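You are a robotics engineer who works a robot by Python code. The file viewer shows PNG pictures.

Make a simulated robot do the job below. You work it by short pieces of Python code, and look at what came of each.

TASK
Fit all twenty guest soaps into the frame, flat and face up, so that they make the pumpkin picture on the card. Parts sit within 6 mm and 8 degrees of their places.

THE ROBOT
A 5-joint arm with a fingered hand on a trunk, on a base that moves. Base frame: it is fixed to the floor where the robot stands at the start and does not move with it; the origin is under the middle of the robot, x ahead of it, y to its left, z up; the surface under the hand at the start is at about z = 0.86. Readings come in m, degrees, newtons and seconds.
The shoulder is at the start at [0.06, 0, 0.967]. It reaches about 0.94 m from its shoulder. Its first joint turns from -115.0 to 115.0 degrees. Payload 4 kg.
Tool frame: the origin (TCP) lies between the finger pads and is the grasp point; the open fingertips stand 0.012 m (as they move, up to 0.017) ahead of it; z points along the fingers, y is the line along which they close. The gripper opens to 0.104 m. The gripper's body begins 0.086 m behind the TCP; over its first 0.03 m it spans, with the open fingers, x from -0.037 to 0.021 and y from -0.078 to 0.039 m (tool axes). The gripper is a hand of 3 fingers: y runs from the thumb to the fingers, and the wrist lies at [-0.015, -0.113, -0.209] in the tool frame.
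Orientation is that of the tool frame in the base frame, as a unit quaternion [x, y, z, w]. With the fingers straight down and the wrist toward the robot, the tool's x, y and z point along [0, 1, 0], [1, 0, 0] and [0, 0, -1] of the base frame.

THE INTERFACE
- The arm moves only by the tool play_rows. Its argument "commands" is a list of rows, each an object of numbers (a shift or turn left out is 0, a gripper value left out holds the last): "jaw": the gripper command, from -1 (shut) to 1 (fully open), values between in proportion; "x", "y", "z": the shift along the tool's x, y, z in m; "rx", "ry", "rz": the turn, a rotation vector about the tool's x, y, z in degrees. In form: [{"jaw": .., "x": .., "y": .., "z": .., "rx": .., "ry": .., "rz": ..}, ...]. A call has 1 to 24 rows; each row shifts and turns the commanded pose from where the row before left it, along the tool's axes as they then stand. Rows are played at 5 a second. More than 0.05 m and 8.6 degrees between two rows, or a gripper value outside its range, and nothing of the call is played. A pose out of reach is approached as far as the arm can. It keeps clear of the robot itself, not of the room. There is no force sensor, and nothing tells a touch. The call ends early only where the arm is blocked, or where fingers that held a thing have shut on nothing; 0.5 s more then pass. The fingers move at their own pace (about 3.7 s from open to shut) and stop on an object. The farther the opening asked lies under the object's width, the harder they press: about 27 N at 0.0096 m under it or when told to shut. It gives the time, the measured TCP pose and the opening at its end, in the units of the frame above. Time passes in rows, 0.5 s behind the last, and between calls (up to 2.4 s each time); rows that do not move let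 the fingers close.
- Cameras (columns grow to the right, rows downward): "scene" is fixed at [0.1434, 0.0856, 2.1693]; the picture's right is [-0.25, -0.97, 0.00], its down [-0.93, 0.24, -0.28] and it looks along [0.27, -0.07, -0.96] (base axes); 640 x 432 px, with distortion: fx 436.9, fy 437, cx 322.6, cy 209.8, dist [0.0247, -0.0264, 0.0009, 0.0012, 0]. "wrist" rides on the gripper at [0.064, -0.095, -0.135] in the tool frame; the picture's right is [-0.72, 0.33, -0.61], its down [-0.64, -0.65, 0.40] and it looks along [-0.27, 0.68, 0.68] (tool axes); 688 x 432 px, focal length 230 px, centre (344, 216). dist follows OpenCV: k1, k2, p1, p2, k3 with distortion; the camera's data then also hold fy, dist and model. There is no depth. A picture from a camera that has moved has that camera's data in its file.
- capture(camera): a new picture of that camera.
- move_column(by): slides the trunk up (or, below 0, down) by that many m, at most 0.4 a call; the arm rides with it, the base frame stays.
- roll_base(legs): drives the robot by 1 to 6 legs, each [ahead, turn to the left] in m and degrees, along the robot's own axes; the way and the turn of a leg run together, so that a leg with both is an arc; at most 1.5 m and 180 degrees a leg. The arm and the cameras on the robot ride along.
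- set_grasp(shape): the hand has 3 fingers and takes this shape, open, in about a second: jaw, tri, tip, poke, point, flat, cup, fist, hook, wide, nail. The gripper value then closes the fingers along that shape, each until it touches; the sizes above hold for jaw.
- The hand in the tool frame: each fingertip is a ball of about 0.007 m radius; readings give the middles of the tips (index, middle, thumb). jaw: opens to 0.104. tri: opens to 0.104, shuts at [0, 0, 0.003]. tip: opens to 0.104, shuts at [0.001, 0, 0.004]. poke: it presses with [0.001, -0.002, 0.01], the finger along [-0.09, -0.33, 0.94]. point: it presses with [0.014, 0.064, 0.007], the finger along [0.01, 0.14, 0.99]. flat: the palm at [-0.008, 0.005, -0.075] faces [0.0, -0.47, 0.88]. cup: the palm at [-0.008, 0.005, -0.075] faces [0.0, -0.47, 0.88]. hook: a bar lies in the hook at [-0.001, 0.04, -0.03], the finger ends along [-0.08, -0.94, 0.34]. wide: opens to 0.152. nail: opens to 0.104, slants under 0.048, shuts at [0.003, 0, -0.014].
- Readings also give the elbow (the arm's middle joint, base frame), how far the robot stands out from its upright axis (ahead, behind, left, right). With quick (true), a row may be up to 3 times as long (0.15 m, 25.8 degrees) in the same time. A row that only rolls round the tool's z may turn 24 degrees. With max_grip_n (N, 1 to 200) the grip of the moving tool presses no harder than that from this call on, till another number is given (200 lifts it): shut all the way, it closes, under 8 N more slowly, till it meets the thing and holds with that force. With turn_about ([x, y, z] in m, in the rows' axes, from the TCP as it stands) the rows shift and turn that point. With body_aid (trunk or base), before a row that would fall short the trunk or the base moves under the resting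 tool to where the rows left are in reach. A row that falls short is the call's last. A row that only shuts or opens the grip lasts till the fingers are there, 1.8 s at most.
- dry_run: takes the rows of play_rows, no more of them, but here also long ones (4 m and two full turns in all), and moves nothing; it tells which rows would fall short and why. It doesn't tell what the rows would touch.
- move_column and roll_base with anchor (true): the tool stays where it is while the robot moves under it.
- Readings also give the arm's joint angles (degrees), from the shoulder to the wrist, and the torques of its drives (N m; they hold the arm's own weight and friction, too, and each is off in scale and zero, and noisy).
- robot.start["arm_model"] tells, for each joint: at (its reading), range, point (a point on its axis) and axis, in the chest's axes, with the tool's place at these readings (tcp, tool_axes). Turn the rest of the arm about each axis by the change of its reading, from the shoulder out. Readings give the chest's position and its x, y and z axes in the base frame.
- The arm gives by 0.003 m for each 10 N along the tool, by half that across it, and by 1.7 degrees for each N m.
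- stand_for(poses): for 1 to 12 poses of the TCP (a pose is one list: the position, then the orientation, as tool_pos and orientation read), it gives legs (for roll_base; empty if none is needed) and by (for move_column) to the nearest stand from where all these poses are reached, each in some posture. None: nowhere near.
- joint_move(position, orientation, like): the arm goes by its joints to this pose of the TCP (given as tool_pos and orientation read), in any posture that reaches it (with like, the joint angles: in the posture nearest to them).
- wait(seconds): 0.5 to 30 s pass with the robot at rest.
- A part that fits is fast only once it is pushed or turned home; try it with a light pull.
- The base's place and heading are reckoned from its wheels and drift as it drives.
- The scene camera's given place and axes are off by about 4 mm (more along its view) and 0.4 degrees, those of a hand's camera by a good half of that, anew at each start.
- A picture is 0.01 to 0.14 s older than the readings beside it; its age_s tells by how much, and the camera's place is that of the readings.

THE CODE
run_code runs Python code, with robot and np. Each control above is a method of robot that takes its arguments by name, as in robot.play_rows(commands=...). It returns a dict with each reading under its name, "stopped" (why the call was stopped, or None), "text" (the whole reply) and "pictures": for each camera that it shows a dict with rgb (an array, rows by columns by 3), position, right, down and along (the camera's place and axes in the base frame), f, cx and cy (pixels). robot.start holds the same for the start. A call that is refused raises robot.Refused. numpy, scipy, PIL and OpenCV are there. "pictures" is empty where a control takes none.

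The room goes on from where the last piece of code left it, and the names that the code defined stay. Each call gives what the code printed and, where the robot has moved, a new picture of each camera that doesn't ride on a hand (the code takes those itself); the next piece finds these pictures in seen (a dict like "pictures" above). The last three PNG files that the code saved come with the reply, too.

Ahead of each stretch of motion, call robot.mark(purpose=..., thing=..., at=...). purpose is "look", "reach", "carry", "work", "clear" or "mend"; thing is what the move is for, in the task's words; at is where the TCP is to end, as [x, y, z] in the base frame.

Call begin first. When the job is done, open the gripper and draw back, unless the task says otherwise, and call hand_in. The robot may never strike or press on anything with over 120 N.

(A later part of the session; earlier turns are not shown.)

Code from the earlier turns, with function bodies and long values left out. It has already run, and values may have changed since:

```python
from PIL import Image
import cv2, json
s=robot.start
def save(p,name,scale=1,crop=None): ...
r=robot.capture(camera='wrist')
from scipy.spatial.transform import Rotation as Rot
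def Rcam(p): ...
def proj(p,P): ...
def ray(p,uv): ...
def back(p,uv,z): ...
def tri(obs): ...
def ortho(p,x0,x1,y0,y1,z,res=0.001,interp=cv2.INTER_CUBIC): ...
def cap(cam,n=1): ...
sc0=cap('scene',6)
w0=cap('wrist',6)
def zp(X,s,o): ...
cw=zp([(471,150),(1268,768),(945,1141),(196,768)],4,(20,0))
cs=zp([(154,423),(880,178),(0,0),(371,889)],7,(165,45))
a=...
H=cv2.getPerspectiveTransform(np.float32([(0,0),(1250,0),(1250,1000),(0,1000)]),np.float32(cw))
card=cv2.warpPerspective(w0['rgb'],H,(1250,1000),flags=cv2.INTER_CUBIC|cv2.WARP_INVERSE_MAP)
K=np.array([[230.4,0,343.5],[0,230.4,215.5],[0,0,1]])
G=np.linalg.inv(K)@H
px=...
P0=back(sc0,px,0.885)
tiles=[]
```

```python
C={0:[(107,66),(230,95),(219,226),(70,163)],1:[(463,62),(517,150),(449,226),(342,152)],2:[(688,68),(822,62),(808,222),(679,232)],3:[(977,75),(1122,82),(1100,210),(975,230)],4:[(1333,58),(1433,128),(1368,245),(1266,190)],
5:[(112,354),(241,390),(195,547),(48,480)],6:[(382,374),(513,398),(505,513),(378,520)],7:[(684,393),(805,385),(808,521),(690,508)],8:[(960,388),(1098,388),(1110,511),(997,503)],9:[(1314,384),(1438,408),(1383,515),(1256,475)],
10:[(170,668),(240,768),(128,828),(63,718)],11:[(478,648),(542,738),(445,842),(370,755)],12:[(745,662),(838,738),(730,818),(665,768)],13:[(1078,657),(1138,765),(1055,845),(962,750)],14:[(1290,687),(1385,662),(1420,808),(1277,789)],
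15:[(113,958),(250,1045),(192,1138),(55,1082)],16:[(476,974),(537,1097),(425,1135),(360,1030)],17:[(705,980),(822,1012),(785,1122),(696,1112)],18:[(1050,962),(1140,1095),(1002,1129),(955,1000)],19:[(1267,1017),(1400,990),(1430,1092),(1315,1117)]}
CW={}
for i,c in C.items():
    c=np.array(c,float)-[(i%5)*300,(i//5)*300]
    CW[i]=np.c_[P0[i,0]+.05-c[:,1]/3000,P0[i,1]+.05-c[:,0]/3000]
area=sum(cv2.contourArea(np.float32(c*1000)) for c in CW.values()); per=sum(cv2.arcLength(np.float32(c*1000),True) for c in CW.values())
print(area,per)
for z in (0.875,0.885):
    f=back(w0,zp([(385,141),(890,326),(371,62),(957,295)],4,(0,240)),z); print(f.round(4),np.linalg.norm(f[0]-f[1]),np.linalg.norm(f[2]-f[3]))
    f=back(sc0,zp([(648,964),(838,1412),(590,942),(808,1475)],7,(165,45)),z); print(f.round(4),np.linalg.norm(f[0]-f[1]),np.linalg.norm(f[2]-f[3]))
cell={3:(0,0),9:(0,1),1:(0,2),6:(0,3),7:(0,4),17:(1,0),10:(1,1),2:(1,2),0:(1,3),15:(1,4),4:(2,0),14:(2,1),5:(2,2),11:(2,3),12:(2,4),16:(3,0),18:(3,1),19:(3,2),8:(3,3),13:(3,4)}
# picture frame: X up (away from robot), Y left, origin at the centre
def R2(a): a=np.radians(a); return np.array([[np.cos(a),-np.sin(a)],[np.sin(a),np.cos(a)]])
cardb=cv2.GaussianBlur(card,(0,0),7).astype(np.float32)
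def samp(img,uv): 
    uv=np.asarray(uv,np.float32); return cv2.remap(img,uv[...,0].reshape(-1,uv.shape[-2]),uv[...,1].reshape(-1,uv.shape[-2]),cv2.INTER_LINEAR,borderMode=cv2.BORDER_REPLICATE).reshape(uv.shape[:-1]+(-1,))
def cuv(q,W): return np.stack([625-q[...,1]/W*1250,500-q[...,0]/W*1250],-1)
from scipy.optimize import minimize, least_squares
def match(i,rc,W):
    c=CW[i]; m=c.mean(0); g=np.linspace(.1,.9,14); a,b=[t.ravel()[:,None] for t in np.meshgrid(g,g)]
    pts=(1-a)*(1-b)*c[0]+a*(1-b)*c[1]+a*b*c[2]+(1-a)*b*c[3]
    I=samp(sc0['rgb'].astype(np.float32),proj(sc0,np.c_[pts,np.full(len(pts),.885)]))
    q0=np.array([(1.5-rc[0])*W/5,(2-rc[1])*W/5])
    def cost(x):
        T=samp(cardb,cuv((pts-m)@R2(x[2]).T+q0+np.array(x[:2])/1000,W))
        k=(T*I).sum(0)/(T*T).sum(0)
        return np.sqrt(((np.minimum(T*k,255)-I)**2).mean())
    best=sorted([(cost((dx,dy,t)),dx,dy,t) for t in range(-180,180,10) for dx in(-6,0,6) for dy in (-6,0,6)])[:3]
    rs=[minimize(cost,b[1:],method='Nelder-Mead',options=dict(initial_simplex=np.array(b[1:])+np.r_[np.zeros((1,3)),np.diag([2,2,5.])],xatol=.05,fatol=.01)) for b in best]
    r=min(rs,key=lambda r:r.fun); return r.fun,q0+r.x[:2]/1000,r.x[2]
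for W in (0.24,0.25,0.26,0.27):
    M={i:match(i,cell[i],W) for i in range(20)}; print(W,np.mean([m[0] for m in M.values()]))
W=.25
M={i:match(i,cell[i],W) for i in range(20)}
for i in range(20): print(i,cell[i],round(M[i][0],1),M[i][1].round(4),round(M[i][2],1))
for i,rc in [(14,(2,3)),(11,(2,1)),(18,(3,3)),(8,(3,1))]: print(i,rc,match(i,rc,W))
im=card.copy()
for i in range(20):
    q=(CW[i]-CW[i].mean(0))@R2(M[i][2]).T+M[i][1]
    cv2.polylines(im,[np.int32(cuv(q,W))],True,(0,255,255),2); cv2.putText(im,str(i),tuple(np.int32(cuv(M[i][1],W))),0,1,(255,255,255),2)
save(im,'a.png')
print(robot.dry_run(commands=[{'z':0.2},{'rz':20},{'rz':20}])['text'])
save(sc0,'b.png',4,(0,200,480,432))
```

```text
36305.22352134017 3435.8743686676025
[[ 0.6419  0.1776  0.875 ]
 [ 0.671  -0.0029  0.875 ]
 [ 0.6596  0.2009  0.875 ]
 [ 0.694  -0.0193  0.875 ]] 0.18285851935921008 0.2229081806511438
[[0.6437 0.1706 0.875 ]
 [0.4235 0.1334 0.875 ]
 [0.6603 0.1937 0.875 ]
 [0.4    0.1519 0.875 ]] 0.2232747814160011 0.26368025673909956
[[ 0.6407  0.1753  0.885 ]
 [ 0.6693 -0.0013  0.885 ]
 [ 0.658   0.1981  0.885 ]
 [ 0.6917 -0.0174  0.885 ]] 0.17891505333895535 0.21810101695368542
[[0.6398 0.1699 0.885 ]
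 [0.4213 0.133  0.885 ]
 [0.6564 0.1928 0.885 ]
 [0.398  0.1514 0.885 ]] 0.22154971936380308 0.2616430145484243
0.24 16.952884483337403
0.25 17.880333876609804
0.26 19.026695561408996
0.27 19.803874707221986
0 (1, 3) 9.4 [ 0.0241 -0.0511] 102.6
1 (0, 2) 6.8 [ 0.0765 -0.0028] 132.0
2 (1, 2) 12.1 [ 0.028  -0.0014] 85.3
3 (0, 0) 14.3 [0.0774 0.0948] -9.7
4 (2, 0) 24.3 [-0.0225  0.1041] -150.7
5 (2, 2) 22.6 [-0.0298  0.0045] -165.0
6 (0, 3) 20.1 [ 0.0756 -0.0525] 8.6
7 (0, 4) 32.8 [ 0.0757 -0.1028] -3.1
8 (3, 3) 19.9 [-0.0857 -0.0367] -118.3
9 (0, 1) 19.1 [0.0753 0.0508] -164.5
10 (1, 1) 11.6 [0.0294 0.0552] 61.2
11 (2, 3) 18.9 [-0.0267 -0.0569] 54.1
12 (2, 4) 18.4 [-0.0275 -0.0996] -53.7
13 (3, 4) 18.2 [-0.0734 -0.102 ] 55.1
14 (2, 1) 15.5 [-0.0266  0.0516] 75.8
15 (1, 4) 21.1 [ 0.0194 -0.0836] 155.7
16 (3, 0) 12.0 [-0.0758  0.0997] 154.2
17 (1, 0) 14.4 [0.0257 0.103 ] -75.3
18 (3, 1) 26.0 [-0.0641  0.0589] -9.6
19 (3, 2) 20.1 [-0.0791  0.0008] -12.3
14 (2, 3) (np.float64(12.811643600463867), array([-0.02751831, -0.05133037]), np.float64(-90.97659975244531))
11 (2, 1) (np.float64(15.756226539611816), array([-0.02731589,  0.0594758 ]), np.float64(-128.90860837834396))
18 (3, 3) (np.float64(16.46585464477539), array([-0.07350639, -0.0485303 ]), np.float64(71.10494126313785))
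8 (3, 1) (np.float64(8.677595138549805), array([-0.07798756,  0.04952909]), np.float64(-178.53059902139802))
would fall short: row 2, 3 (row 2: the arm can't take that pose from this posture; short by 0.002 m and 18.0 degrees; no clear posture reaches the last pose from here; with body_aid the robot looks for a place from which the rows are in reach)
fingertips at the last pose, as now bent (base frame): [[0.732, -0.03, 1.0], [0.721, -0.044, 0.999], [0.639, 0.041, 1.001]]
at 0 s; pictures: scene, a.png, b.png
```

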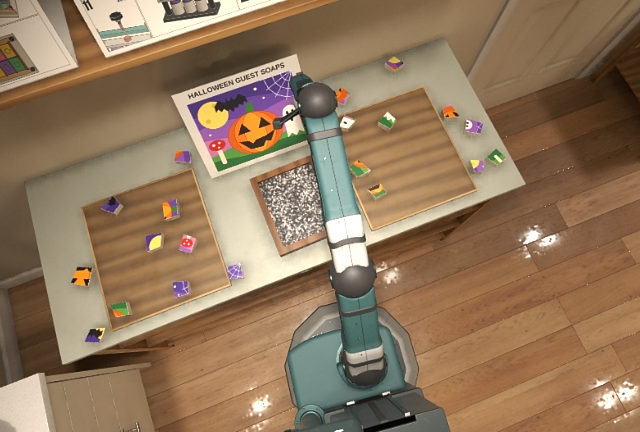

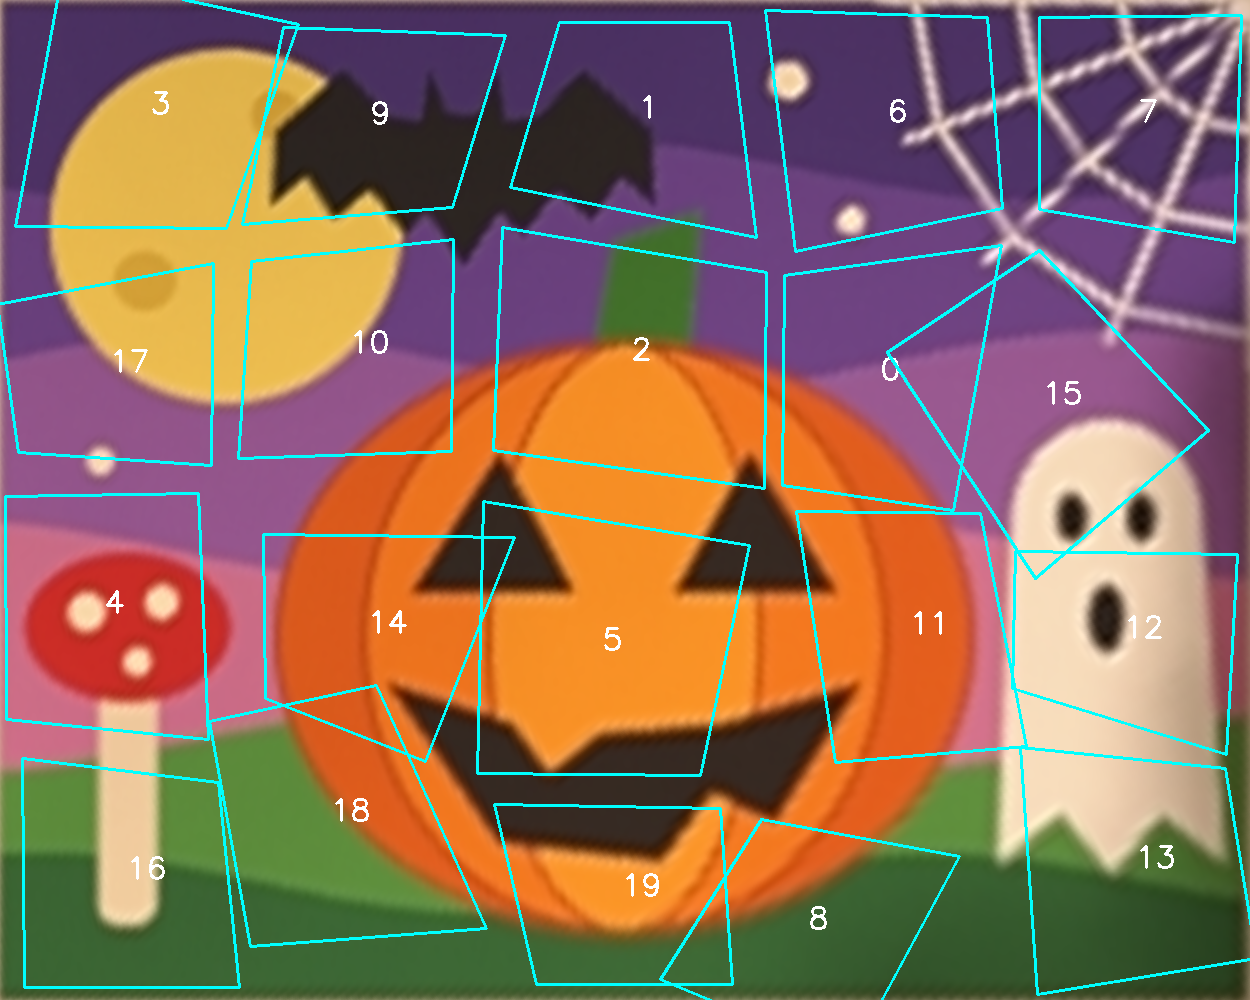

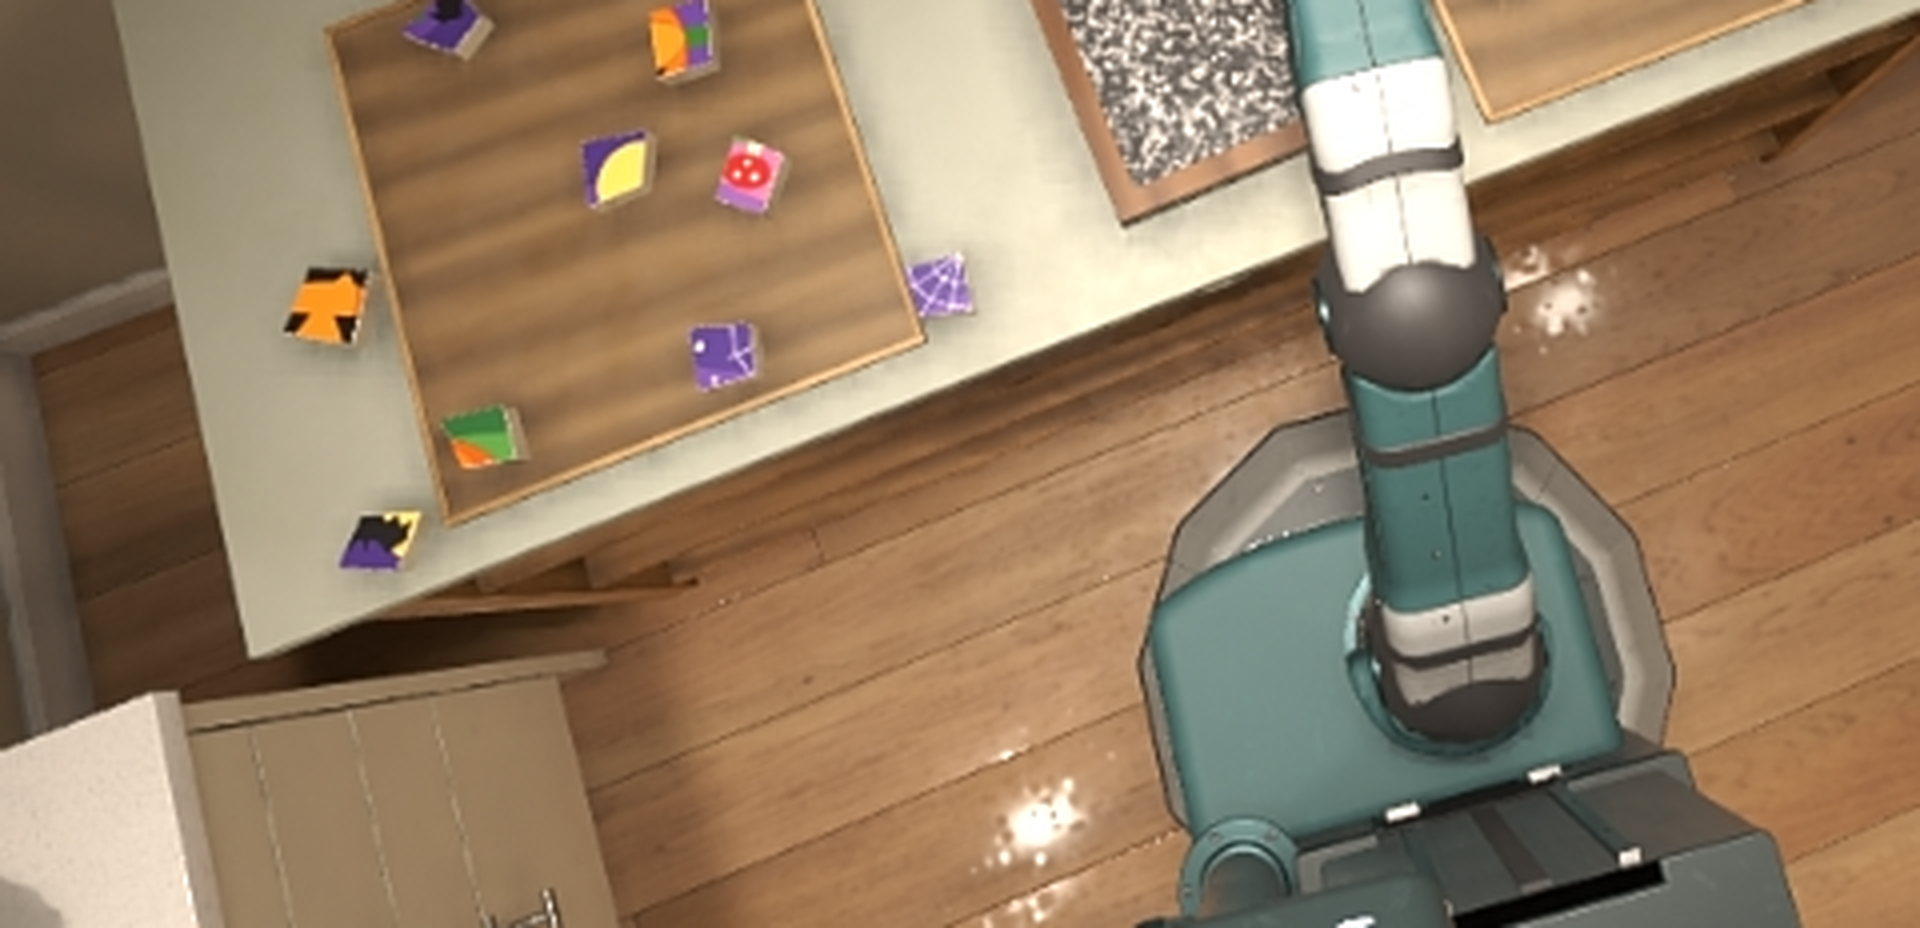

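```python
cell.update({14:(2,3),11:(2,1),18:(3,3),8:(3,1)})
for W in (0.21,0.22,0.23):
    M={i:match(i,cell[i],W) for i in range(20)}; print(W,np.mean([m[0] for m in M.values()]))
W=.22
M={i:match(i,cell[i],W) for i in range(20)}
for i in range(20): print(i,cell[i],round(M[i][0],1),M[i][1].round(4),round(M[i][2],1))
im=card.copy()
for i in range(20):
    q=(CW[i]-CW[i].mean(0))@R2(M[i][2]).T+M[i][1]
    cv2.polylines(im,[np.int32(cuv(q,W))],True,(0,255,255),2); cv2.putText(im,str(i),tuple(np.int32(cuv(M[i][1],W))),0,1,(255,255,255),2)
save(im,'a.png',.8)
TA=7.2
def nt(P): return (np.asarray(P)[...,:2]@R2(TA))
for nm,uv,z in [('table',[(62,364),(524.5,184),(446,38),(25,182)],.865),('wallfoot',[(8,288),(42,277)],0),('counter foot',[(151,365)],0),('counter top',[(38,373),(52,431)],.9),('legs',[(174,345),(441,240)],0),
   ('platform',[(288,352),(385,325),(404,386),(298,410)],.85),('mast',[(322,412),(421,389),(405,385)],.85),('base',[(285,365),(419,368),(319,306),(294,332),(409,334),(385,308)],.15),('doorfoot',[(470,95),(560,80),(590,73)],0)]:
    P=back(sc0,uv,z); print(nm,P.round(3).tolist(),nt(P).round(3).tolist())
save(w0,'b.png',6,(270,170,420,380))
save(sc0,'c.png',4,(380,0,640,260))
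```

```text
0.21 15.45905327796936
0.22 14.48595609664917
0.23 14.76747419834137
0 (1, 3) 9.7 [ 0.0211 -0.0465] 101.8
1 (0, 2) 6.2 [ 0.0676 -0.0024] 133.2
2 (1, 2) 10.3 [ 0.0244 -0.0004] 85.6
3 (0, 0) 14.7 [0.0645 0.0855] -0.8
4 (2, 0) 13.8 [-0.0193  0.0916] -150.4
5 (2, 2) 11.1 [-0.0252  0.0034] -163.1
6 (0, 3) 13.5 [ 0.0662 -0.0461] 10.3
7 (0, 4) 25.0 [ 0.0666 -0.0905] -1.4
8 (3, 1) 9.2 [-0.068   0.0457] -180.0
9 (0, 1) 11.5 [0.0669 0.0434] -162.6
10 (1, 1) 12.0 [0.0269 0.0483] 62.5
11 (2, 1) 15.4 [-0.0228  0.0512] -133.7
12 (2, 4) 24.1 [-0.0255 -0.0866] -69.1
13 (3, 4) 18.1 [-0.0651 -0.0893] 55.7
14 (2, 3) 10.9 [-0.0245 -0.045 ] -92.3
15 (1, 4) 21.8 [ 0.0198 -0.0883] 115.7
16 (3, 0) 9.0 [-0.0657  0.0878] 154.3
17 (1, 0) 14.5 [0.0233 0.0914] -76.1
18 (3, 3) 16.5 [-0.0658 -0.0436] 69.5
19 (3, 2) 22.4 [-0.0699  0.0007] -10.5
table [[0.253, 0.813, 0.865], [0.434, -0.643, 0.865], [1.008, -0.578, 0.865], [0.829, 0.88, 0.865]] [[0.353, 0.775], [0.35, -0.693], [0.927, -0.7], [0.933, 0.769]]
wallfoot [[0.745, 1.523, 0.0], [0.759, 1.357, 0.0]] [[0.93, 1.418], [0.923, 1.251]]
counter foot [0.218, 0.894, 0.0] [0.328, 0.859]
counter top [[0.243, 0.859, 0.9], [0.088, 0.834, 0.9]] [[0.349, 0.822], [0.192, 0.817]]
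legs [[0.28, 0.776, 0.0], [0.45, -0.61, 0.0]] [[0.375, 0.735], [0.37, -0.661]]
platform [[0.126, 0.192, 0.85], [0.13, -0.098, 0.85], [-0.041, -0.103, 0.85], [-0.028, 0.2, 0.85]] [[0.15, 0.175], [0.116, -0.114], [-0.054, -0.097], [-0.003, 0.202]]
mast [[-0.049, 0.137, 0.85], [-0.06, -0.146, 0.85], [-0.039, -0.106, 0.85]] [[-0.032, 0.142], [-0.078, -0.138], [-0.052, -0.1]]
base [[0.068, 0.274, 0.15], [-0.086, -0.287, 0.15], [0.275, 0.069, 0.15], [0.193, 0.204, 0.15], [0.06, -0.288, 0.15], [0.193, -0.217, 0.15]] [[0.102, 0.263], [-0.121, -0.274], [0.281, 0.034], [0.217, 0.179], [0.023, -0.293], [0.165, -0.24]]
doorfoot [[1.194, -1.028, 0.0], [1.159, -1.547, 0.0], [1.159, -1.728, 0.0]] [[1.056, -1.169], [0.956, -1.68], [0.933, -1.859]]
at 0 s; pictures: a.png, b.png, c.png
```

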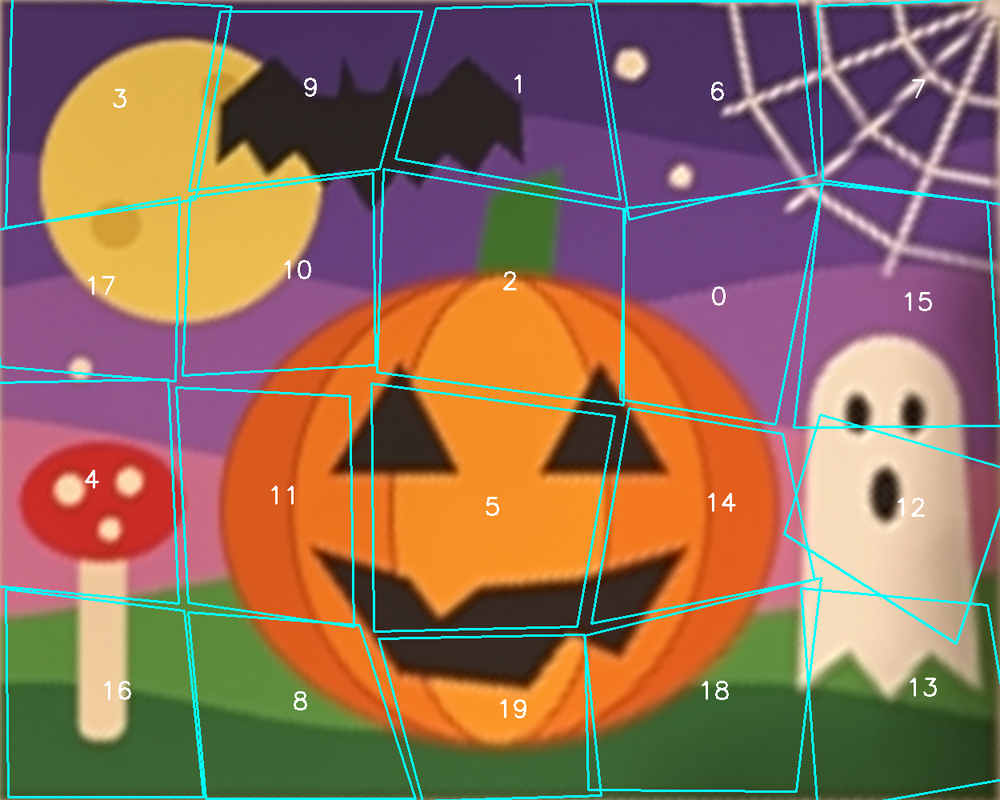

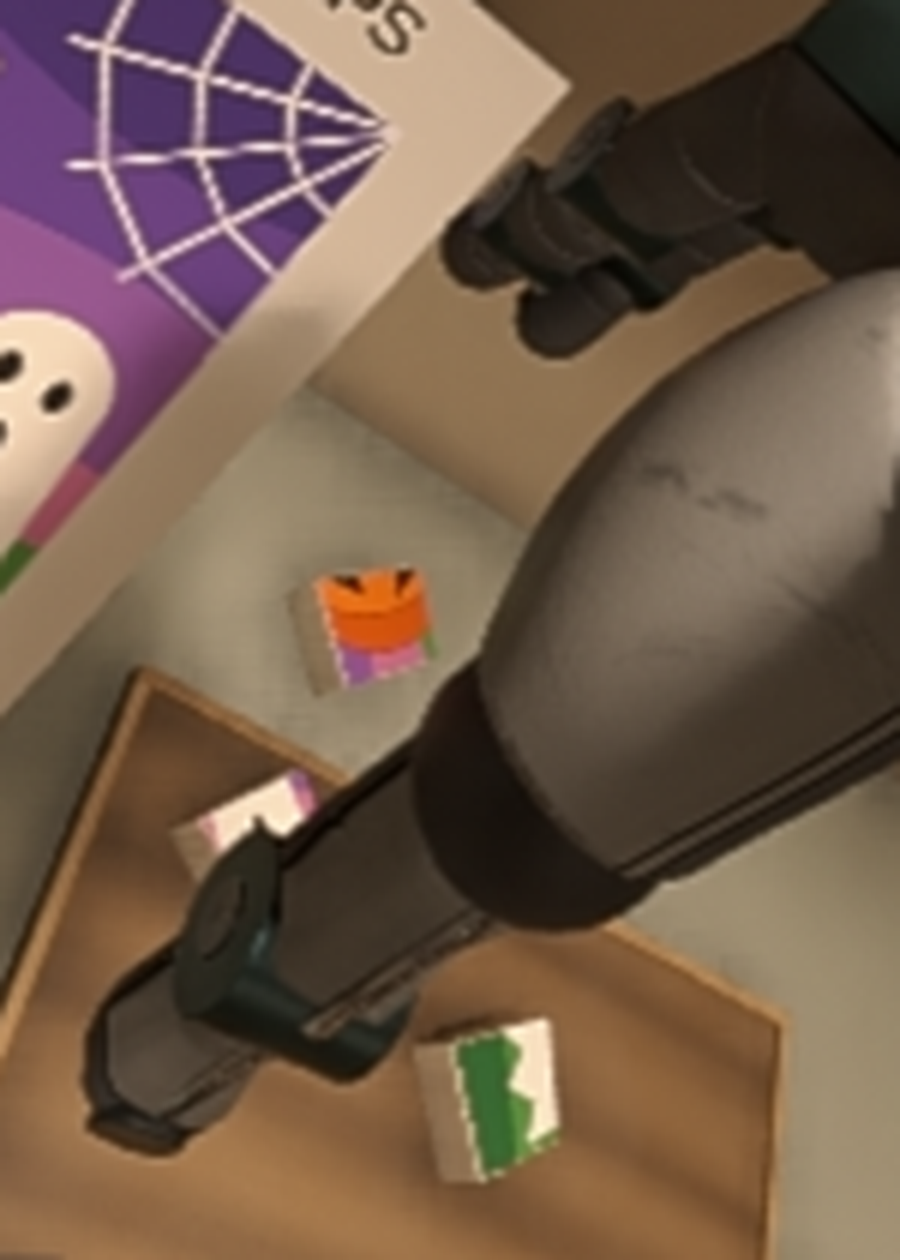

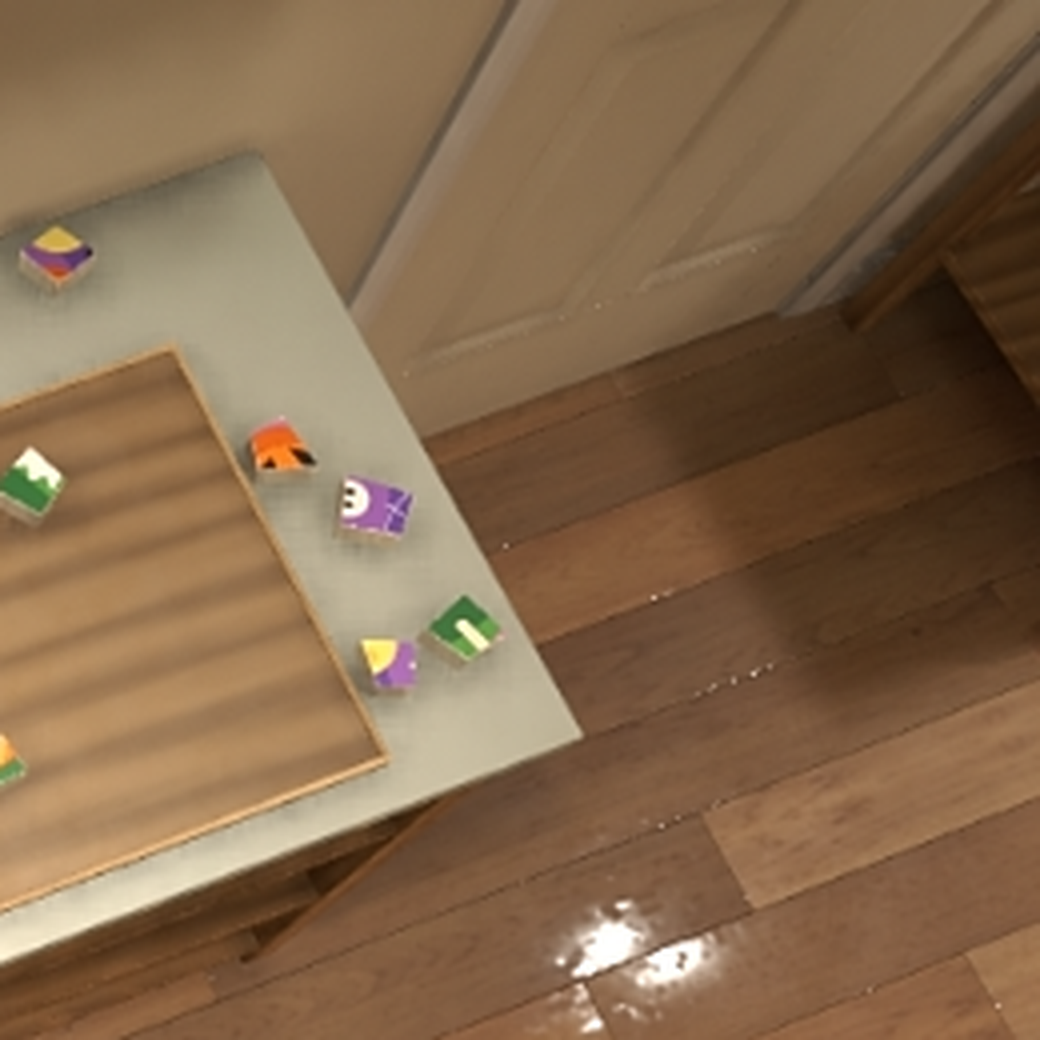

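```python
np.set_printoptions(suppress=True,linewidth=170,precision=4)
M[12]=(0,M[12][1],-53);M[13]=(0,M[13][1],47)
# order corners: TL,TR,BR,BL in the picture
for i in range(20):
    q=(CW[i]-CW[i].mean(0))@R2(M[i][2]).T
    k=np.argmax(q[:,0]+q[:,1]); CW[i]=np.roll(CW[i],-k,0)
V0=np.array([[((2-r)*.044,(2.5-c)*.044) for c in range(6)] for r in range(5)])
free=np.ones((5,6,2),bool); free[[0,4],:,0]=False; free[:,[0,5],1]=False
def cross2(a,b): return a[...,0]*b[...,1]-a[...,1]*b[...,0]
def normals(q):
    e=np.roll(q,-1,0)-q; e=e/np.linalg.norm(e,axis=1)[:,None]; n=np.c_[-e[:,1],e[:,0]]
    return n*np.sign(((q-q.mean(0))*n).sum(1))[:,None]
def inset(q,g):
    n=normals(q); d=(q*n).sum(1)-g
    return np.array([np.linalg.solve(np.array([n[k-1],n[k]]),[d[k-1],d[k]]) for k in range(4)])
def quad(V,i): r,c=cell[i]; return np.array([V[r,c],V[r,c+1],V[r+1,c+1],V[r+1,c]])
wt=np.ones((20,4,1)); wt[11,1]=.02; wt[12,3]=.02; wt[12,0]=.3
def unpack(x):
    V=V0.copy(); V[free]+=x[:free.sum()]/1000; return V,x[free.sum():-1].reshape(20,3),x[-1]/1000
def res(x):
    V,ps,g=unpack(x); o=[]
    for i in range(20):
        q=(CW[i]-CW[i].mean(0))@R2(M[i][2]+ps[i,2]).T+M[i][1]+ps[i,:2]/1000
        o+=list(((q-inset(quad(V,i),g))*1000*wt[i]).ravel())+[ps[i,0],ps[i,1],ps[i,2]/4]
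    return np.array(o)
r=least_squares(res,np.zeros(free.sum()+61),loss='soft_l1'); V,ps,g=unpack(r.x); print(g,np.sqrt((r.fun**2).mean()))
CEN={i:quad(V,i).mean(0) for i in range(20)}
SH={i:inset(quad(V,i),0.001)-CEN[i] for i in range(20)}
POSE={}
for i in range(20):
    a=M[i][2]+ps[i,2]; POSE[i]=np.r_[CW[i].mean(0)+R2(-a)@(CEN[i]-M[i][1]-ps[i,:2]/1000),-a]
def wrap(a): return (a+180)%360-180
def ang(v): return np.degrees(np.arctan2(v[1],v[0]))
def uvec(a): return np.array([np.cos(np.radians(a)),np.sin(np.radians(a))])
def com(q):
    c=cross2(q,np.roll(q,-1,0)); return ((q+np.roll(q,-1,0))*c[:,None]).sum(0)/3/c.sum()
def grip(i,k,dev=0):
    q=SH[i]; n=normals(q); d=uvec(ang(n[k]-n[(k+2)%4])+dev); c=com(q)
    t1=(q[k]-c)@n[k]/(d@n[k]); k2=(k+2)%4; t2=(q[k2]-c)@n[k2]/(d@n[k2])
    return c+d*(t1+t2)/2,ang(d),t1-t2,np.degrees(np.arccos(-n[k]@n[k2]))
for i in range(20): print(i,cell[i],POSE[i],nt(POSE[i]),[ (round(grip(i,k)[1]),round(grip(i,k)[2]*1000),round(grip(i,k)[3])) for k in (0,3)])
AM=s['arm_model']; JI=[0,1,3,5,6]
at=np.array(AM['at'])[JI]; JP=np.array(AM['point'])[JI]; JA=np.array(AM['axis'])[JI]; JA/=np.linalg.norm(JA,axis=1)[:,None]; JR=np.array(AM['range'])[JI]
def T_(R,p): T=np.eye(4);T[:3,:3]=R;T[:3,3]=p;return T
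def Rv(v): return Rot.from_rotvec(np.radians(v)).as_matrix()
def rv(R): return np.degrees(Rot.from_matrix(R).as_rotvec())
inv=np.linalg.inv
T0=T_(Rot.from_matrix(np.array(AM['tool_axes']).T).as_matrix(),AM['tcp'])
def fk(q,pts=False):
    T=np.eye(4); o=[]
    for k in range(5):
        o.append(T[:3,:3]@JP[k]+T[:3,3])
        R=Rv(JA[k]*(q[k]-at[k])); T=T@T_(R,JP[k]-R@JP[k])
    return (T@T0,np.array(o)) if pts else T@T0
WR=(inv(T0)@np.r_[JP[3],1])[:3]; AX=T0[:3,:3].T@JA[4]; print(WR,AX)
print(fk([0,0,0,0,0],True))
```

```text
0.0006622117545826891 0.6416843487996942
0 (1, 3) [   0.7855    0.3808 -103.7217] [0.8271 0.2794] [(1, 47, 15), (86, 37, 8)]
1 (0, 2) [   0.678     0.6177 -132.6916] [0.7501 0.5278] [(-5, 40, 11), (86, 43, 24)]
2 (1, 2) [  0.6219   0.446  -84.8252] [0.6729 0.3645] [(-9, 42, 2), (89, 52, 2)]
3 (0, 0) [ 0.5335  0.5095 -1.1466] [0.5932 0.4386] [(6, 45, 11), (85, 43, 9)]
4 (2, 0) [  0.5013   0.4129 151.7238] [0.5491 0.3468] [(-5, 46, 4), (91, 38, 2)]
5 (2, 2) [  0.4839   0.7255 164.5908] [0.571  0.6591] [(-5, 51, 7), (84, 49, 9)]
6 (0, 3) [ 0.3753  0.4526 -8.7736] [0.4291 0.402 ] [(4, 41, 9), (96, 43, 4)]
7 (0, 4) [0.3846 0.291  1.3437] [0.418  0.2405] [(-4, 40, 8), (92, 39, 4)]
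8 (3, 1) [  0.3601   0.6292 181.3763] [0.4361 0.5791] [(-3, 38, 7), (100, 40, 11)]
9 (0, 1) [  0.3073   0.7066 162.1425] [0.3935 0.6625] [(4, 37, 8), (77, 40, 6)]
10 (1, 1) [  0.9456  -0.3667 -61.4933] [ 0.8922 -0.4824] [(5, 41, 6), (87, 40, 1)]
11 (2, 1) [  0.869   -0.1623 133.767 ] [ 0.8418 -0.27  ] [(-2, 51, 9), (90, 39, 4)]
12 (2, 4) [ 0.7731 -0.1543 51.2482] [ 0.7477 -0.25  ] [(-8, 34, 13), (97, 41, 14)]
13 (3, 4) [  0.7444  -0.2858 -46.0163] [ 0.7027 -0.3768] [(-7, 43, 14), (87, 40, 6)]
14 (2, 3) [ 0.7268 -0.4877 90.7485] [ 0.66   -0.5749] [(3, 39, 20), (92, 42, 24)]
15 (1, 4) [   0.6546   -0.546  -113.6286] [ 0.581  -0.6238] [(-5, 51, 7), (86, 42, 9)]
16 (3, 0) [   0.5369   -0.5801 -153.8519] [ 0.4599 -0.6428] [(-3, 43, 7), (92, 41, 5)]
17 (1, 0) [ 0.5244 -0.5128 76.3557] [ 0.456  -0.5745] [(4, 34, 14), (88, 39, 3)]
18 (3, 3) [  0.6078  -0.149  -70.1383] [ 0.5844 -0.224 ] [(7, 41, 14), (89, 47, 8)]
19 (3, 2) [ 0.5221 -0.1856 11.9419] [ 0.4948 -0.2495] [(0, 35, 1), (99, 41, 13)]
[-0.015  -0.1135 -0.2093] [-0.0001  0.6018  0.7986]
(array([[-0.    , -0.7987,  0.6017,  0.0952],
       [ 1.    , -0.0001, -0.    ,  0.0149],
       [ 0.0001,  0.6017,  0.7987,  0.9295],
       [ 0.    ,  0.    ,  0.    ,  1.    ]]), array([[ 0.06  , -0.0001, -0.0999],
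       [ 0.06  , -0.0001,  0.0001],
       [ 0.0974, -0.0001,  0.3394],
       [ 0.0599, -0.0001,  0.6941],
       [ 0.0599, -0.0001,  0.7641]]))
at 0 s; pictures: none, as the robot has not moved
```

```python
RD=np.array([[0,1,0],[1,0,0],[0,0,-1.]]).T
def Rz(a): return Rv([0,0,a])
def T2(p,z=0): return T_(Rz(p[2]),[p[0],p[1],z])
def toolT(xy,psi,beta,z,gam=0): return T_(Rz(psi)@RD@Rv([gam,0,0])@Rv([0,beta,0]),[xy[0],xy[1],z])
fa=9.5; FR=np.r_[np.array([0.6403,0.1725])+R2(fa)@[-.111,-.0895],fa-90]   # picture frame in the world
LANE=0.11; LEGS=np.array([[.375,.735],[.37,-.661]])
def base_ok(n,t,m=0.35): return t<=0.485 and np.linalg.norm(LEGS-[n,t],axis=1).min()>=m
def stand(T,rmax=0.672,hs=range(90,-1,-5),lanes=(LANE,.08,.05,.015)):
    w=nt(T[:3,:3]@WR+T[:3,3]); a=wrap(ang(T[:3,:3]@AX)-TA); flip=abs(a)>90
    if flip: a=wrap(a+180)
    if abs(a)>75: return None
    best=None
    for ln in lanes:
      for h in hs:
        if abs(a-h)>107: continue
        r=(w[0]-ln-.06*uvec(h)[0])/uvec(a)[0]
        if not .27<r<rmax: continue
        b=w-r*uvec(a)-.06*uvec(h)
        if not base_ok(*b): continue
        c=(h<90)*1.0+(90-h)/45+(ln!=LANE)*2+(LANE-ln)*10
        if best is None or c<best['c']: best=dict(c=c,n=b[0],t=b[1],h=h,a=a,r=r,flip=flip)
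    return best
def options(i):
    o=[]
    for k in range(4):
      b=[]
      for dev in (-5,0,5):
        c,psi,w,wedge=grip(i,k,dev)
        for beta in range(-40,41,2):
            G=toolT(c,psi,beta,0)
            a=stand(T2(POSE[i])@G); q=stand(T2(FR)@T2(np.r_[CEN[i],0])@G)
            if a is None or q is None: continue
            if (a['flip'] or q['flip']) and abs(beta)<8: continue
            cost=(beta/12)**2+((wedge/2+abs(dev))/8)**2+a['c']+q['c']+2*(a['flip']+q['flip'])+a['flip']*.5+abs(a['t']-q['t'])*2
            b.append((cost,k,dev,beta,w,wedge,a,q))
      if b: o.append(min(b,key=lambda x:x[0]))
    return sorted(o,key=lambda x:x[0])
def fs(a): return 'n%.2f t%.2f h%d a%.0f r%.2f %s'%(a['n'],a['t'],a['h'],a['a'],a['r'],'F' if a['flip'] else '-')
OPT={i:options(i) for i in range(20)}
for i in sorted(range(20),key=lambda i:(-cell[i][1],-cell[i][0])):
    for o in OPT[i][:2]: print(i,cell[i],'c%.1f k%d dev%d b%d w%.3f wedge%.0f'%o[:6],'|',fs(o[6]),'|',fs(o[7]))
    if not OPT[i]: print(i,'none')
```

```text
13 (3, 4) c4.5 k3 dev0 b2 w0.040 wedge6 | n0.11 t-0.90 h90 a37 r0.64 - | n0.05 t-0.03 h90 a2 r0.29 -
13 (3, 4) c11.6 k0 dev5 b26 w0.043 wedge14 | n0.11 t-0.20 h80 a-25 r0.48 - | n0.11 t0.47 h45 a-60 r0.40 -
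12 (2, 4) c4.8 k1 dev0 b8 w0.041 wedge14 | n0.11 t0.01 h75 a-29 r0.58 - | n0.11 t-0.14 h90 a20 r0.48 F
12 (2, 4) c9.6 k0 dev-5 b-20 w0.034 wedge13 | n0.11 t-0.38 h90 a7 r0.52 - | n0.11 t-0.43 h15 a55 r0.65 F
15 (1, 4) c4.8 k3 dev0 b-4 w0.042 wedge9 | n0.11 t-0.31 h65 a-40 r0.46 - | n0.08 t-0.05 h90 a-7 r0.27 -
15 (1, 4) c6.2 k1 dev-5 b8 w0.042 wedge9 | n0.11 t-0.40 h75 a-30 r0.66 F | n0.11 t-0.08 h90 a4 r0.47 F
7 (0, 4) c6.7 k3 dev-5 b-12 w0.039 wedge4 | n0.11 t-0.42 h55 a66 r0.56 - | n0.08 t-0.03 h90 a-16 r0.28 -
7 (0, 4) c8.8 k1 dev-5 b-16 w0.039 wedge4 | n0.11 t-0.28 h40 a61 r0.67 F | n0.11 t-0.00 h85 a-21 r0.49 F
18 (3, 3) c1.0 k3 dev0 b0 w0.047 wedge8 | n0.11 t-0.40 h90 a11 r0.37 - | n0.11 t-0.02 h90 a1 r0.28 -
18 (3, 3) c3.9 k1 dev0 b-8 w0.047 wedge8 | n0.11 t-0.29 h90 a1 r0.59 F | n0.11 t0.07 h90 a-9 r0.51 F
14 (2, 3) c7.8 k1 dev0 b-14 w0.042 wedge24 | n0.11 t-0.41 h80 a-23 r0.47 - | n0.11 t0.06 h90 a-14 r0.52 F
14 (2, 3) c8.8 k3 dev0 b-12 w0.042 wedge24 | n0.11 t-0.43 h40 a-20 r0.66 F | n0.11 t0.04 h90 a-11 r0.28 -
0 (1, 3) c1.8 k3 dev0 b8 w0.037 wedge8 | n0.11 t0.38 h90 a-15 r0.62 - | n0.11 t-0.17 h90 a8 r0.28 -
0 (1, 3) c13.7 k2 dev-5 b-32 w0.048 wedge15 | n0.11 t-0.18 h90 a30 r0.67 - | n0.02 t-0.71 h90 a53 r0.64 -
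6 (0, 3) c1.6 k3 dev0 b-12 w0.043 wedge4 | n0.11 t-0.34 h90 a65 r0.63 - | n0.11 t-0.08 h90 a-7 r0.28 -
6 (0, 3) c6.2 k1 dev-5 b-14 w0.044 wedge4 | n0.11 t-0.12 h70 a57 r0.67 F | n0.11 t-0.03 h90 a-14 r0.53 F
19 (3, 2) c6.3 k1 dev0 b8 w0.041 wedge13 | n0.11 t0.40 h40 a-66 r0.65 - | n0.11 t-0.15 h90 a22 r0.58 F
19 (3, 2) c10.3 k3 dev5 b18 w0.041 wedge13 | n0.11 t0.15 h25 a-49 r0.67 F | n0.11 t-0.39 h90 a39 r0.45 -
5 (2, 2) c2.8 k1 dev0 b-8 w0.049 wedge9 | n0.11 t0.02 h90 a51 r0.62 - | n0.11 t0.08 h90 a-14 r0.57 F
5 (2, 2) c8.2 k3 dev0 b-16 w0.049 wedge9 | n0.11 t0.26 h35 a41 r0.67 F | n0.11 t0.15 h80 a-24 r0.35 -
2 (1, 2) c0.9 k3 dev0 b0 w0.052 wedge2 | n0.11 t0.32 h90 a-3 r0.45 - | n0.11 t-0.11 h90 a1 r0.33 -
2 (1, 2) c5.1 k1 dev0 b8 w0.052 wedge2 | n0.11 t0.26 h75 a7 r0.67 F | n0.11 t-0.15 h90 a11 r0.56 F
1 (0, 2) c13.3 k2 dev-5 b-24 w0.040 wedge11 | n0.11 t0.46 h90 a1 r0.51 - | n0.02 t-0.74 h30 a54 r0.67 -
8 (3, 1) c7.1 k1 dev0 b-24 w0.040 wedge11 | n0.11 t-0.19 h90 a66 r0.65 - | n0.11 t0.14 h90 a-16 r0.63 F
8 (3, 1) c13.5 k3 dev-5 b-28 w0.040 wedge11 | n0.11 t0.10 h30 a57 r0.67 F | n0.11 t0.24 h80 a-24 r0.38 -
11 (2, 1) c8.1 k1 dev-5 b-20 w0.039 wedge4 | n0.11 t-0.42 h90 a7 r0.61 - | n0.11 t0.20 h75 a-27 r0.65 F
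10 (1, 1) c5.2 k3 dev-5 b-18 w0.041 wedge1 | n0.11 t-0.42 h90 a-9 r0.67 - | n0.11 t0.17 h75 a-28 r0.41 -
10 (1, 1) c10.4 k0 dev5 b24 w0.041 wedge6 | n0.11 t-0.12 h20 a-30 r0.67 - | n0.11 t0.39 h55 a-49 r0.51 -
9 (0, 1) c2.8 k1 dev0 b8 w0.040 wedge6 | n0.11 t0.00 h90 a63 r0.54 - | n0.11 t-0.11 h90 a0 r0.60 F
9 (0, 1) c4.6 k3 dev-5 b8 w0.041 wedge6 | n0.11 t0.20 h90 a58 r0.61 F | n0.11 t-0.11 h90 a-5 r0.37 -
16 (3, 0) c2.3 k3 dev0 b2 w0.041 wedge5 | n0.11 t-0.04 h40 a-66 r0.60 - | n0.11 t-0.08 h90 a7 r0.42 -
16 (3, 0) c5.8 k1 dev5 b8 w0.041 wedge5 | n0.11 t-0.23 h50 a-53 r0.67 F | n0.11 t-0.16 h90 a20 r0.67 F
4 (2, 0) c2.8 k1 dev0 b-8 w0.038 wedge2 | n0.11 t-0.16 h90 a45 r0.51 - | n0.11 t0.03 h90 a-7 r0.65 F
4 (2, 0) c4.0 k3 dev-5 b-10 w0.038 wedge2 | n0.11 t-0.04 h90 a37 r0.67 F | n0.11 t0.09 h90 a-15 r0.43 -
17 (1, 0) c5.1 k1 dev0 b-10 w0.039 wedge3 | n0.11 t-0.40 h70 a-35 r0.28 - | n0.11 t0.04 h90 a-12 r0.66 F
17 (1, 0) c5.3 k3 dev0 b-8 w0.039 wedge3 | n0.11 t-0.41 h70 a-33 r0.51 F | n0.11 t0.00 h90 a-10 r0.42 -
3 (0, 0) c5.1 k3 dev0 b-20 w0.043 wedge9 | n0.11 t-0.24 h90 a53 r0.66 - | n0.11 t0.15 h80 a-27 r0.46 -
3 (0, 0) c7.2 k0 dev5 b20 w0.045 wedge11 | n0.11 t0.10 h90 a27 r0.42 - | n0.11 t0.48 h50 a-53 r0.63 -
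at 0 s; pictures: none, as the robot has not moved
```

```python
ST=dict(s); LOG=[]; VIEWS={}
def upd(r,show=True):
    global ST
    ST={k:v for k,v in r.items() if k!='pictures'}; LOG.append(ST)
    if r.get('stopped'): print('STOPPED',r['stopped'])
    return r
def qm(st=None): return np.array((st or ST)['joint angles'])[JI]
def odo(st=None): return np.array((st or ST)['robot x, y, heading'],float)
def Tread(st=None): st=st or ST; return T_(Rot.from_quat(st['orientation']).as_matrix(),st['tool_pos'])
L1=np.hypot(.0374,.3393); L2=np.hypot(.0375,.3547); O1=np.degrees(np.arctan2(.0374,.3393)); O2=-np.degrees(np.arctan2(.0375,.3547))
TZ=fk([0]*5)
def ikpr(p,pitch,roll):
    # TCP position in the chest frame, summed pitch, roll
    R=Rv([0,pitch,0])@Rv([0,0,roll])@TZ[:3,:3]; o=-R@WR
    d=np.array(p)-[.06,0,0]; rho=np.hypot(d[0],d[1]); az=ang(d)-np.degrees(np.arcsin(o[1]/rho))
    r=np.sqrt(rho**2-o[1]**2)-o[0]; z=d[2]-o[2]; D=np.hypot(r,z)
    if D>L1+L2-.002: raise ValueError('too far %.3f'%D)
    e=np.degrees(np.arccos((D*D-L1*L1-L2*L2)/(2*L1*L2))); a=np.degrees(np.arctan2(r,z)-np.arccos((D*D+L1*L1-L2*L2)/(2*D*L1)))
    j2=a-O1; j4=a+e-O2-j2
    q=np.array([-az,j2,j4,pitch-j2-j4,roll])
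    if (q<JR[:,0]+.5).any() or (q>JR[:,1]-.5).any(): raise ValueError('limit %s'%q.round(1))
    return q
def xq(q): return np.r_[fk(q)[:3,3],q[1:4].sum(),q[4]]
def qx(x): return ikpr(x[:3],x[3],x[4])
def ik(T,wy=4):
    a=T[:3,:3]@AX; w=T[:3,:3]@WR+T[:3,3]; az=ang(w-[.06,0,0])
    pitch=np.degrees(np.arctan2(a[:2]@uvec(az),a[2]))%360
    Rr=(Rz(az)@Rv([0,pitch,0])).T@T[:3,:3]@TZ[:3,:3].T; roll=ang(Rr[:,0])
    def err(v):
        R=Rv([0,v[0],0])@Rv([0,0,v[1]])@TZ[:3,:3]; o=-R@WR; d=T[:3,3]-[.06,0,0]
        return rv(Rz(ang(d)-np.degrees(np.arcsin(o[1]/np.hypot(d[0],d[1]))))@R@T[:3,:3].T)
    r=least_squares(lambda v:err(v)*[1,1,wy],[pitch,roll])
    return np.r_[T[:3,3],r.x],err(r.x)
def jawv(w): return float(np.clip(w/.052-1,-1,1))
def path(xs,step=.04,astep=7.5,blend=.03):
    xs=[np.array(x,float) for x in xs]; pts=[xs[0]]
    for k in range(1,len(xs)):
        a,b=xs[k-1],xs[k]
        if k<len(xs)-1 and blend>0:
            c=xs[k+1]; p=b+(a-b)*min(.45,blend/max(np.linalg.norm((a-b)[:3]),1e-6)); n=b+(c-b)*min(.45,blend/max(np.linalg.norm((c-b)[:3]),abs(c[4]-b[4])/200,1e-6))
            pts+=list(np.linspace(pts[-1],p,40)[1:])+[(1-t)**2*p+2*t*(1-t)*b+t*t*n for t in np.linspace(0,1,12)[1:]]
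        else: pts+=list(np.linspace(pts[-1],b,40)[1:])
    pts=np.array(pts); Ts=[fk(qx(x)) for x in pts]
    d=np.r_[0,np.cumsum([max(np.linalg.norm(A[:3,3]-B[:3,3])/step,np.linalg.norm(rv(A[:3,:3].T@B[:3,:3]))/astep,1e-9) for A,B in zip(Ts,Ts[1:])])]
    n=int(np.ceil(d[-1]+(1 if d[-1]>.6 else 0))); w=np.ones(n)
    if n>2: w[[0,-1]]=.5
    return [np.array([np.interp(u,d,pts[:,j]) for j in range(5)]) for u in np.r_[0,np.cumsum(w)]/w.sum()*d[-1]]
def mkrows(xs,jaw=None,jaw_from=0):
    Ts=[fk(qx(x)) for x in xs]; rows=[]
    for k,(A,B) in enumerate(zip(Ts,Ts[1:])):
        D=inv(A)@B; row=dict(zip(['x','y','z','rx','ry','rz'],map(float,np.r_[D[:3,3],rv(D[:3,:3])])))
        if jaw is not None and k>=jaw_from: row['jaw']=jawv(jaw)
        rows.append(row)
    return rows
def play(rows,**kw):
    for k in range(0,len(rows),24):
        r=upd(robot.play_rows(commands=rows[k:k+24],**kw))
        if r.get('stopped'): print(r['text']); raise RuntimeError('stopped')
    return r
def view(name,n=3):
    p=cap('wrist',n); p['st']=ST; VIEWS[name]=p; return p
w0['st']=ST; VIEWS['w0']=w0
print(qx(xq(at)),at)
XC=xq(at)
robot.mark(purpose='reach',thing='guest soap with the ghost hem (arm drawn in for the drive)',at=[0.50,0.02,0.98])
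r=upd(robot.set_grasp(shape='tip')); print(r['text'])
view('w0b')
xs=path([XC,[.50,.02,.98-.967,143,0]]); rows=mkrows(xs,jaw=.058)
print(robot.dry_run(commands=rows)['text'])
r=play(rows); XC=xs[-1]; print(r['text'],r['pictures'].keys()); print(qx(XC),xq(qm()))
w1=view('w1'); save(w1,'a.png',2)
```

```text
[ 0.9493 28.1694 40.5556 74.285  -0.77  ] [ 0.95 28.17 40.57 74.27 -0.77]
t: 0.9
tool_pos: [0.6837, 0.0055, 1.2022]
orientation: [0.709, 0.705, -0.003, 0.003]
gripper_width: 0.0985
shape: tip
fingertips: [[0.001, 0.0585, 0.0022], [-0.0091, -0.0036, -0.0411], [0.0001, -0.0589, 0.0016]]
joint angles: [0.9, 28.2, 0.0, 40.6, 0.0, 74.3, -0.8]
joint torques: [0.43, -17.39, -1.72, -7.87, -0.31, -0.35, -0.04]
elbow: [0.2521, -0.0039, 1.2507]
trunk travel left (down, up): [-0.48, 0.51]
robot x, y, heading: [-0.0003, -0.0004, -0.0]
stands out: [0.751, 0.286, 0.326, 0.326]
chest position: [-0.001, 0.0014, 0.9679]
chest axes: [[1.0, 0.0, 0.0], [0.0, 1.0, -0.0001], [0.0, 0.0001, 1.0]]
every row is in reach
fingertips at the last pose, as now bent (base frame): [[0.558, 0.022, 0.977], [0.497, 0.011, 1.022], [0.441, 0.019, 0.978]]
t: 3.2
tool_pos: [0.4996, 0.0188, 0.981]
orientation: [0.704, 0.71, -0.001, -0.001]
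gripper_width: 0.0574
shape: tip
fingertips: [[0.0002, 0.0356, 0.0041], [-0.0089, -0.0041, -0.0478], [-0.0001, -0.0365, 0.0026]]
joint angles: [-0.5, -8.0, 0.0, 123.3, 0.0, 27.8, 0.1]
joint torques: [0.61, -7.09, -1.62, -8.88, -0.31, -0.37, -0.08]
elbow: [0.0506, -0.0017, 1.3058]
joints allow a turn about the tool's z of: [0.0, 0.0]
trunk travel left (down, up): [-0.48, 0.51]
robot x, y, heading: [-0.0003, -0.0004, -0.0]
stands out: [0.555, 0.286, 0.326, 0.326]
chest position: [-0.001, 0.0014, 0.968]
chest axes: [[1.0, 0.0, 0.0001], [0.0, 1.0, -0.0001], [-0.0001, 0.0001, 1.0]] dict_keys([])
[ -0.6502  -7.8896 123.4074  27.4822   0.    ] [  0.4994   0.0189   0.0142 143.1      0.1   ]
at 3 s; pictures: scene, a.png
```

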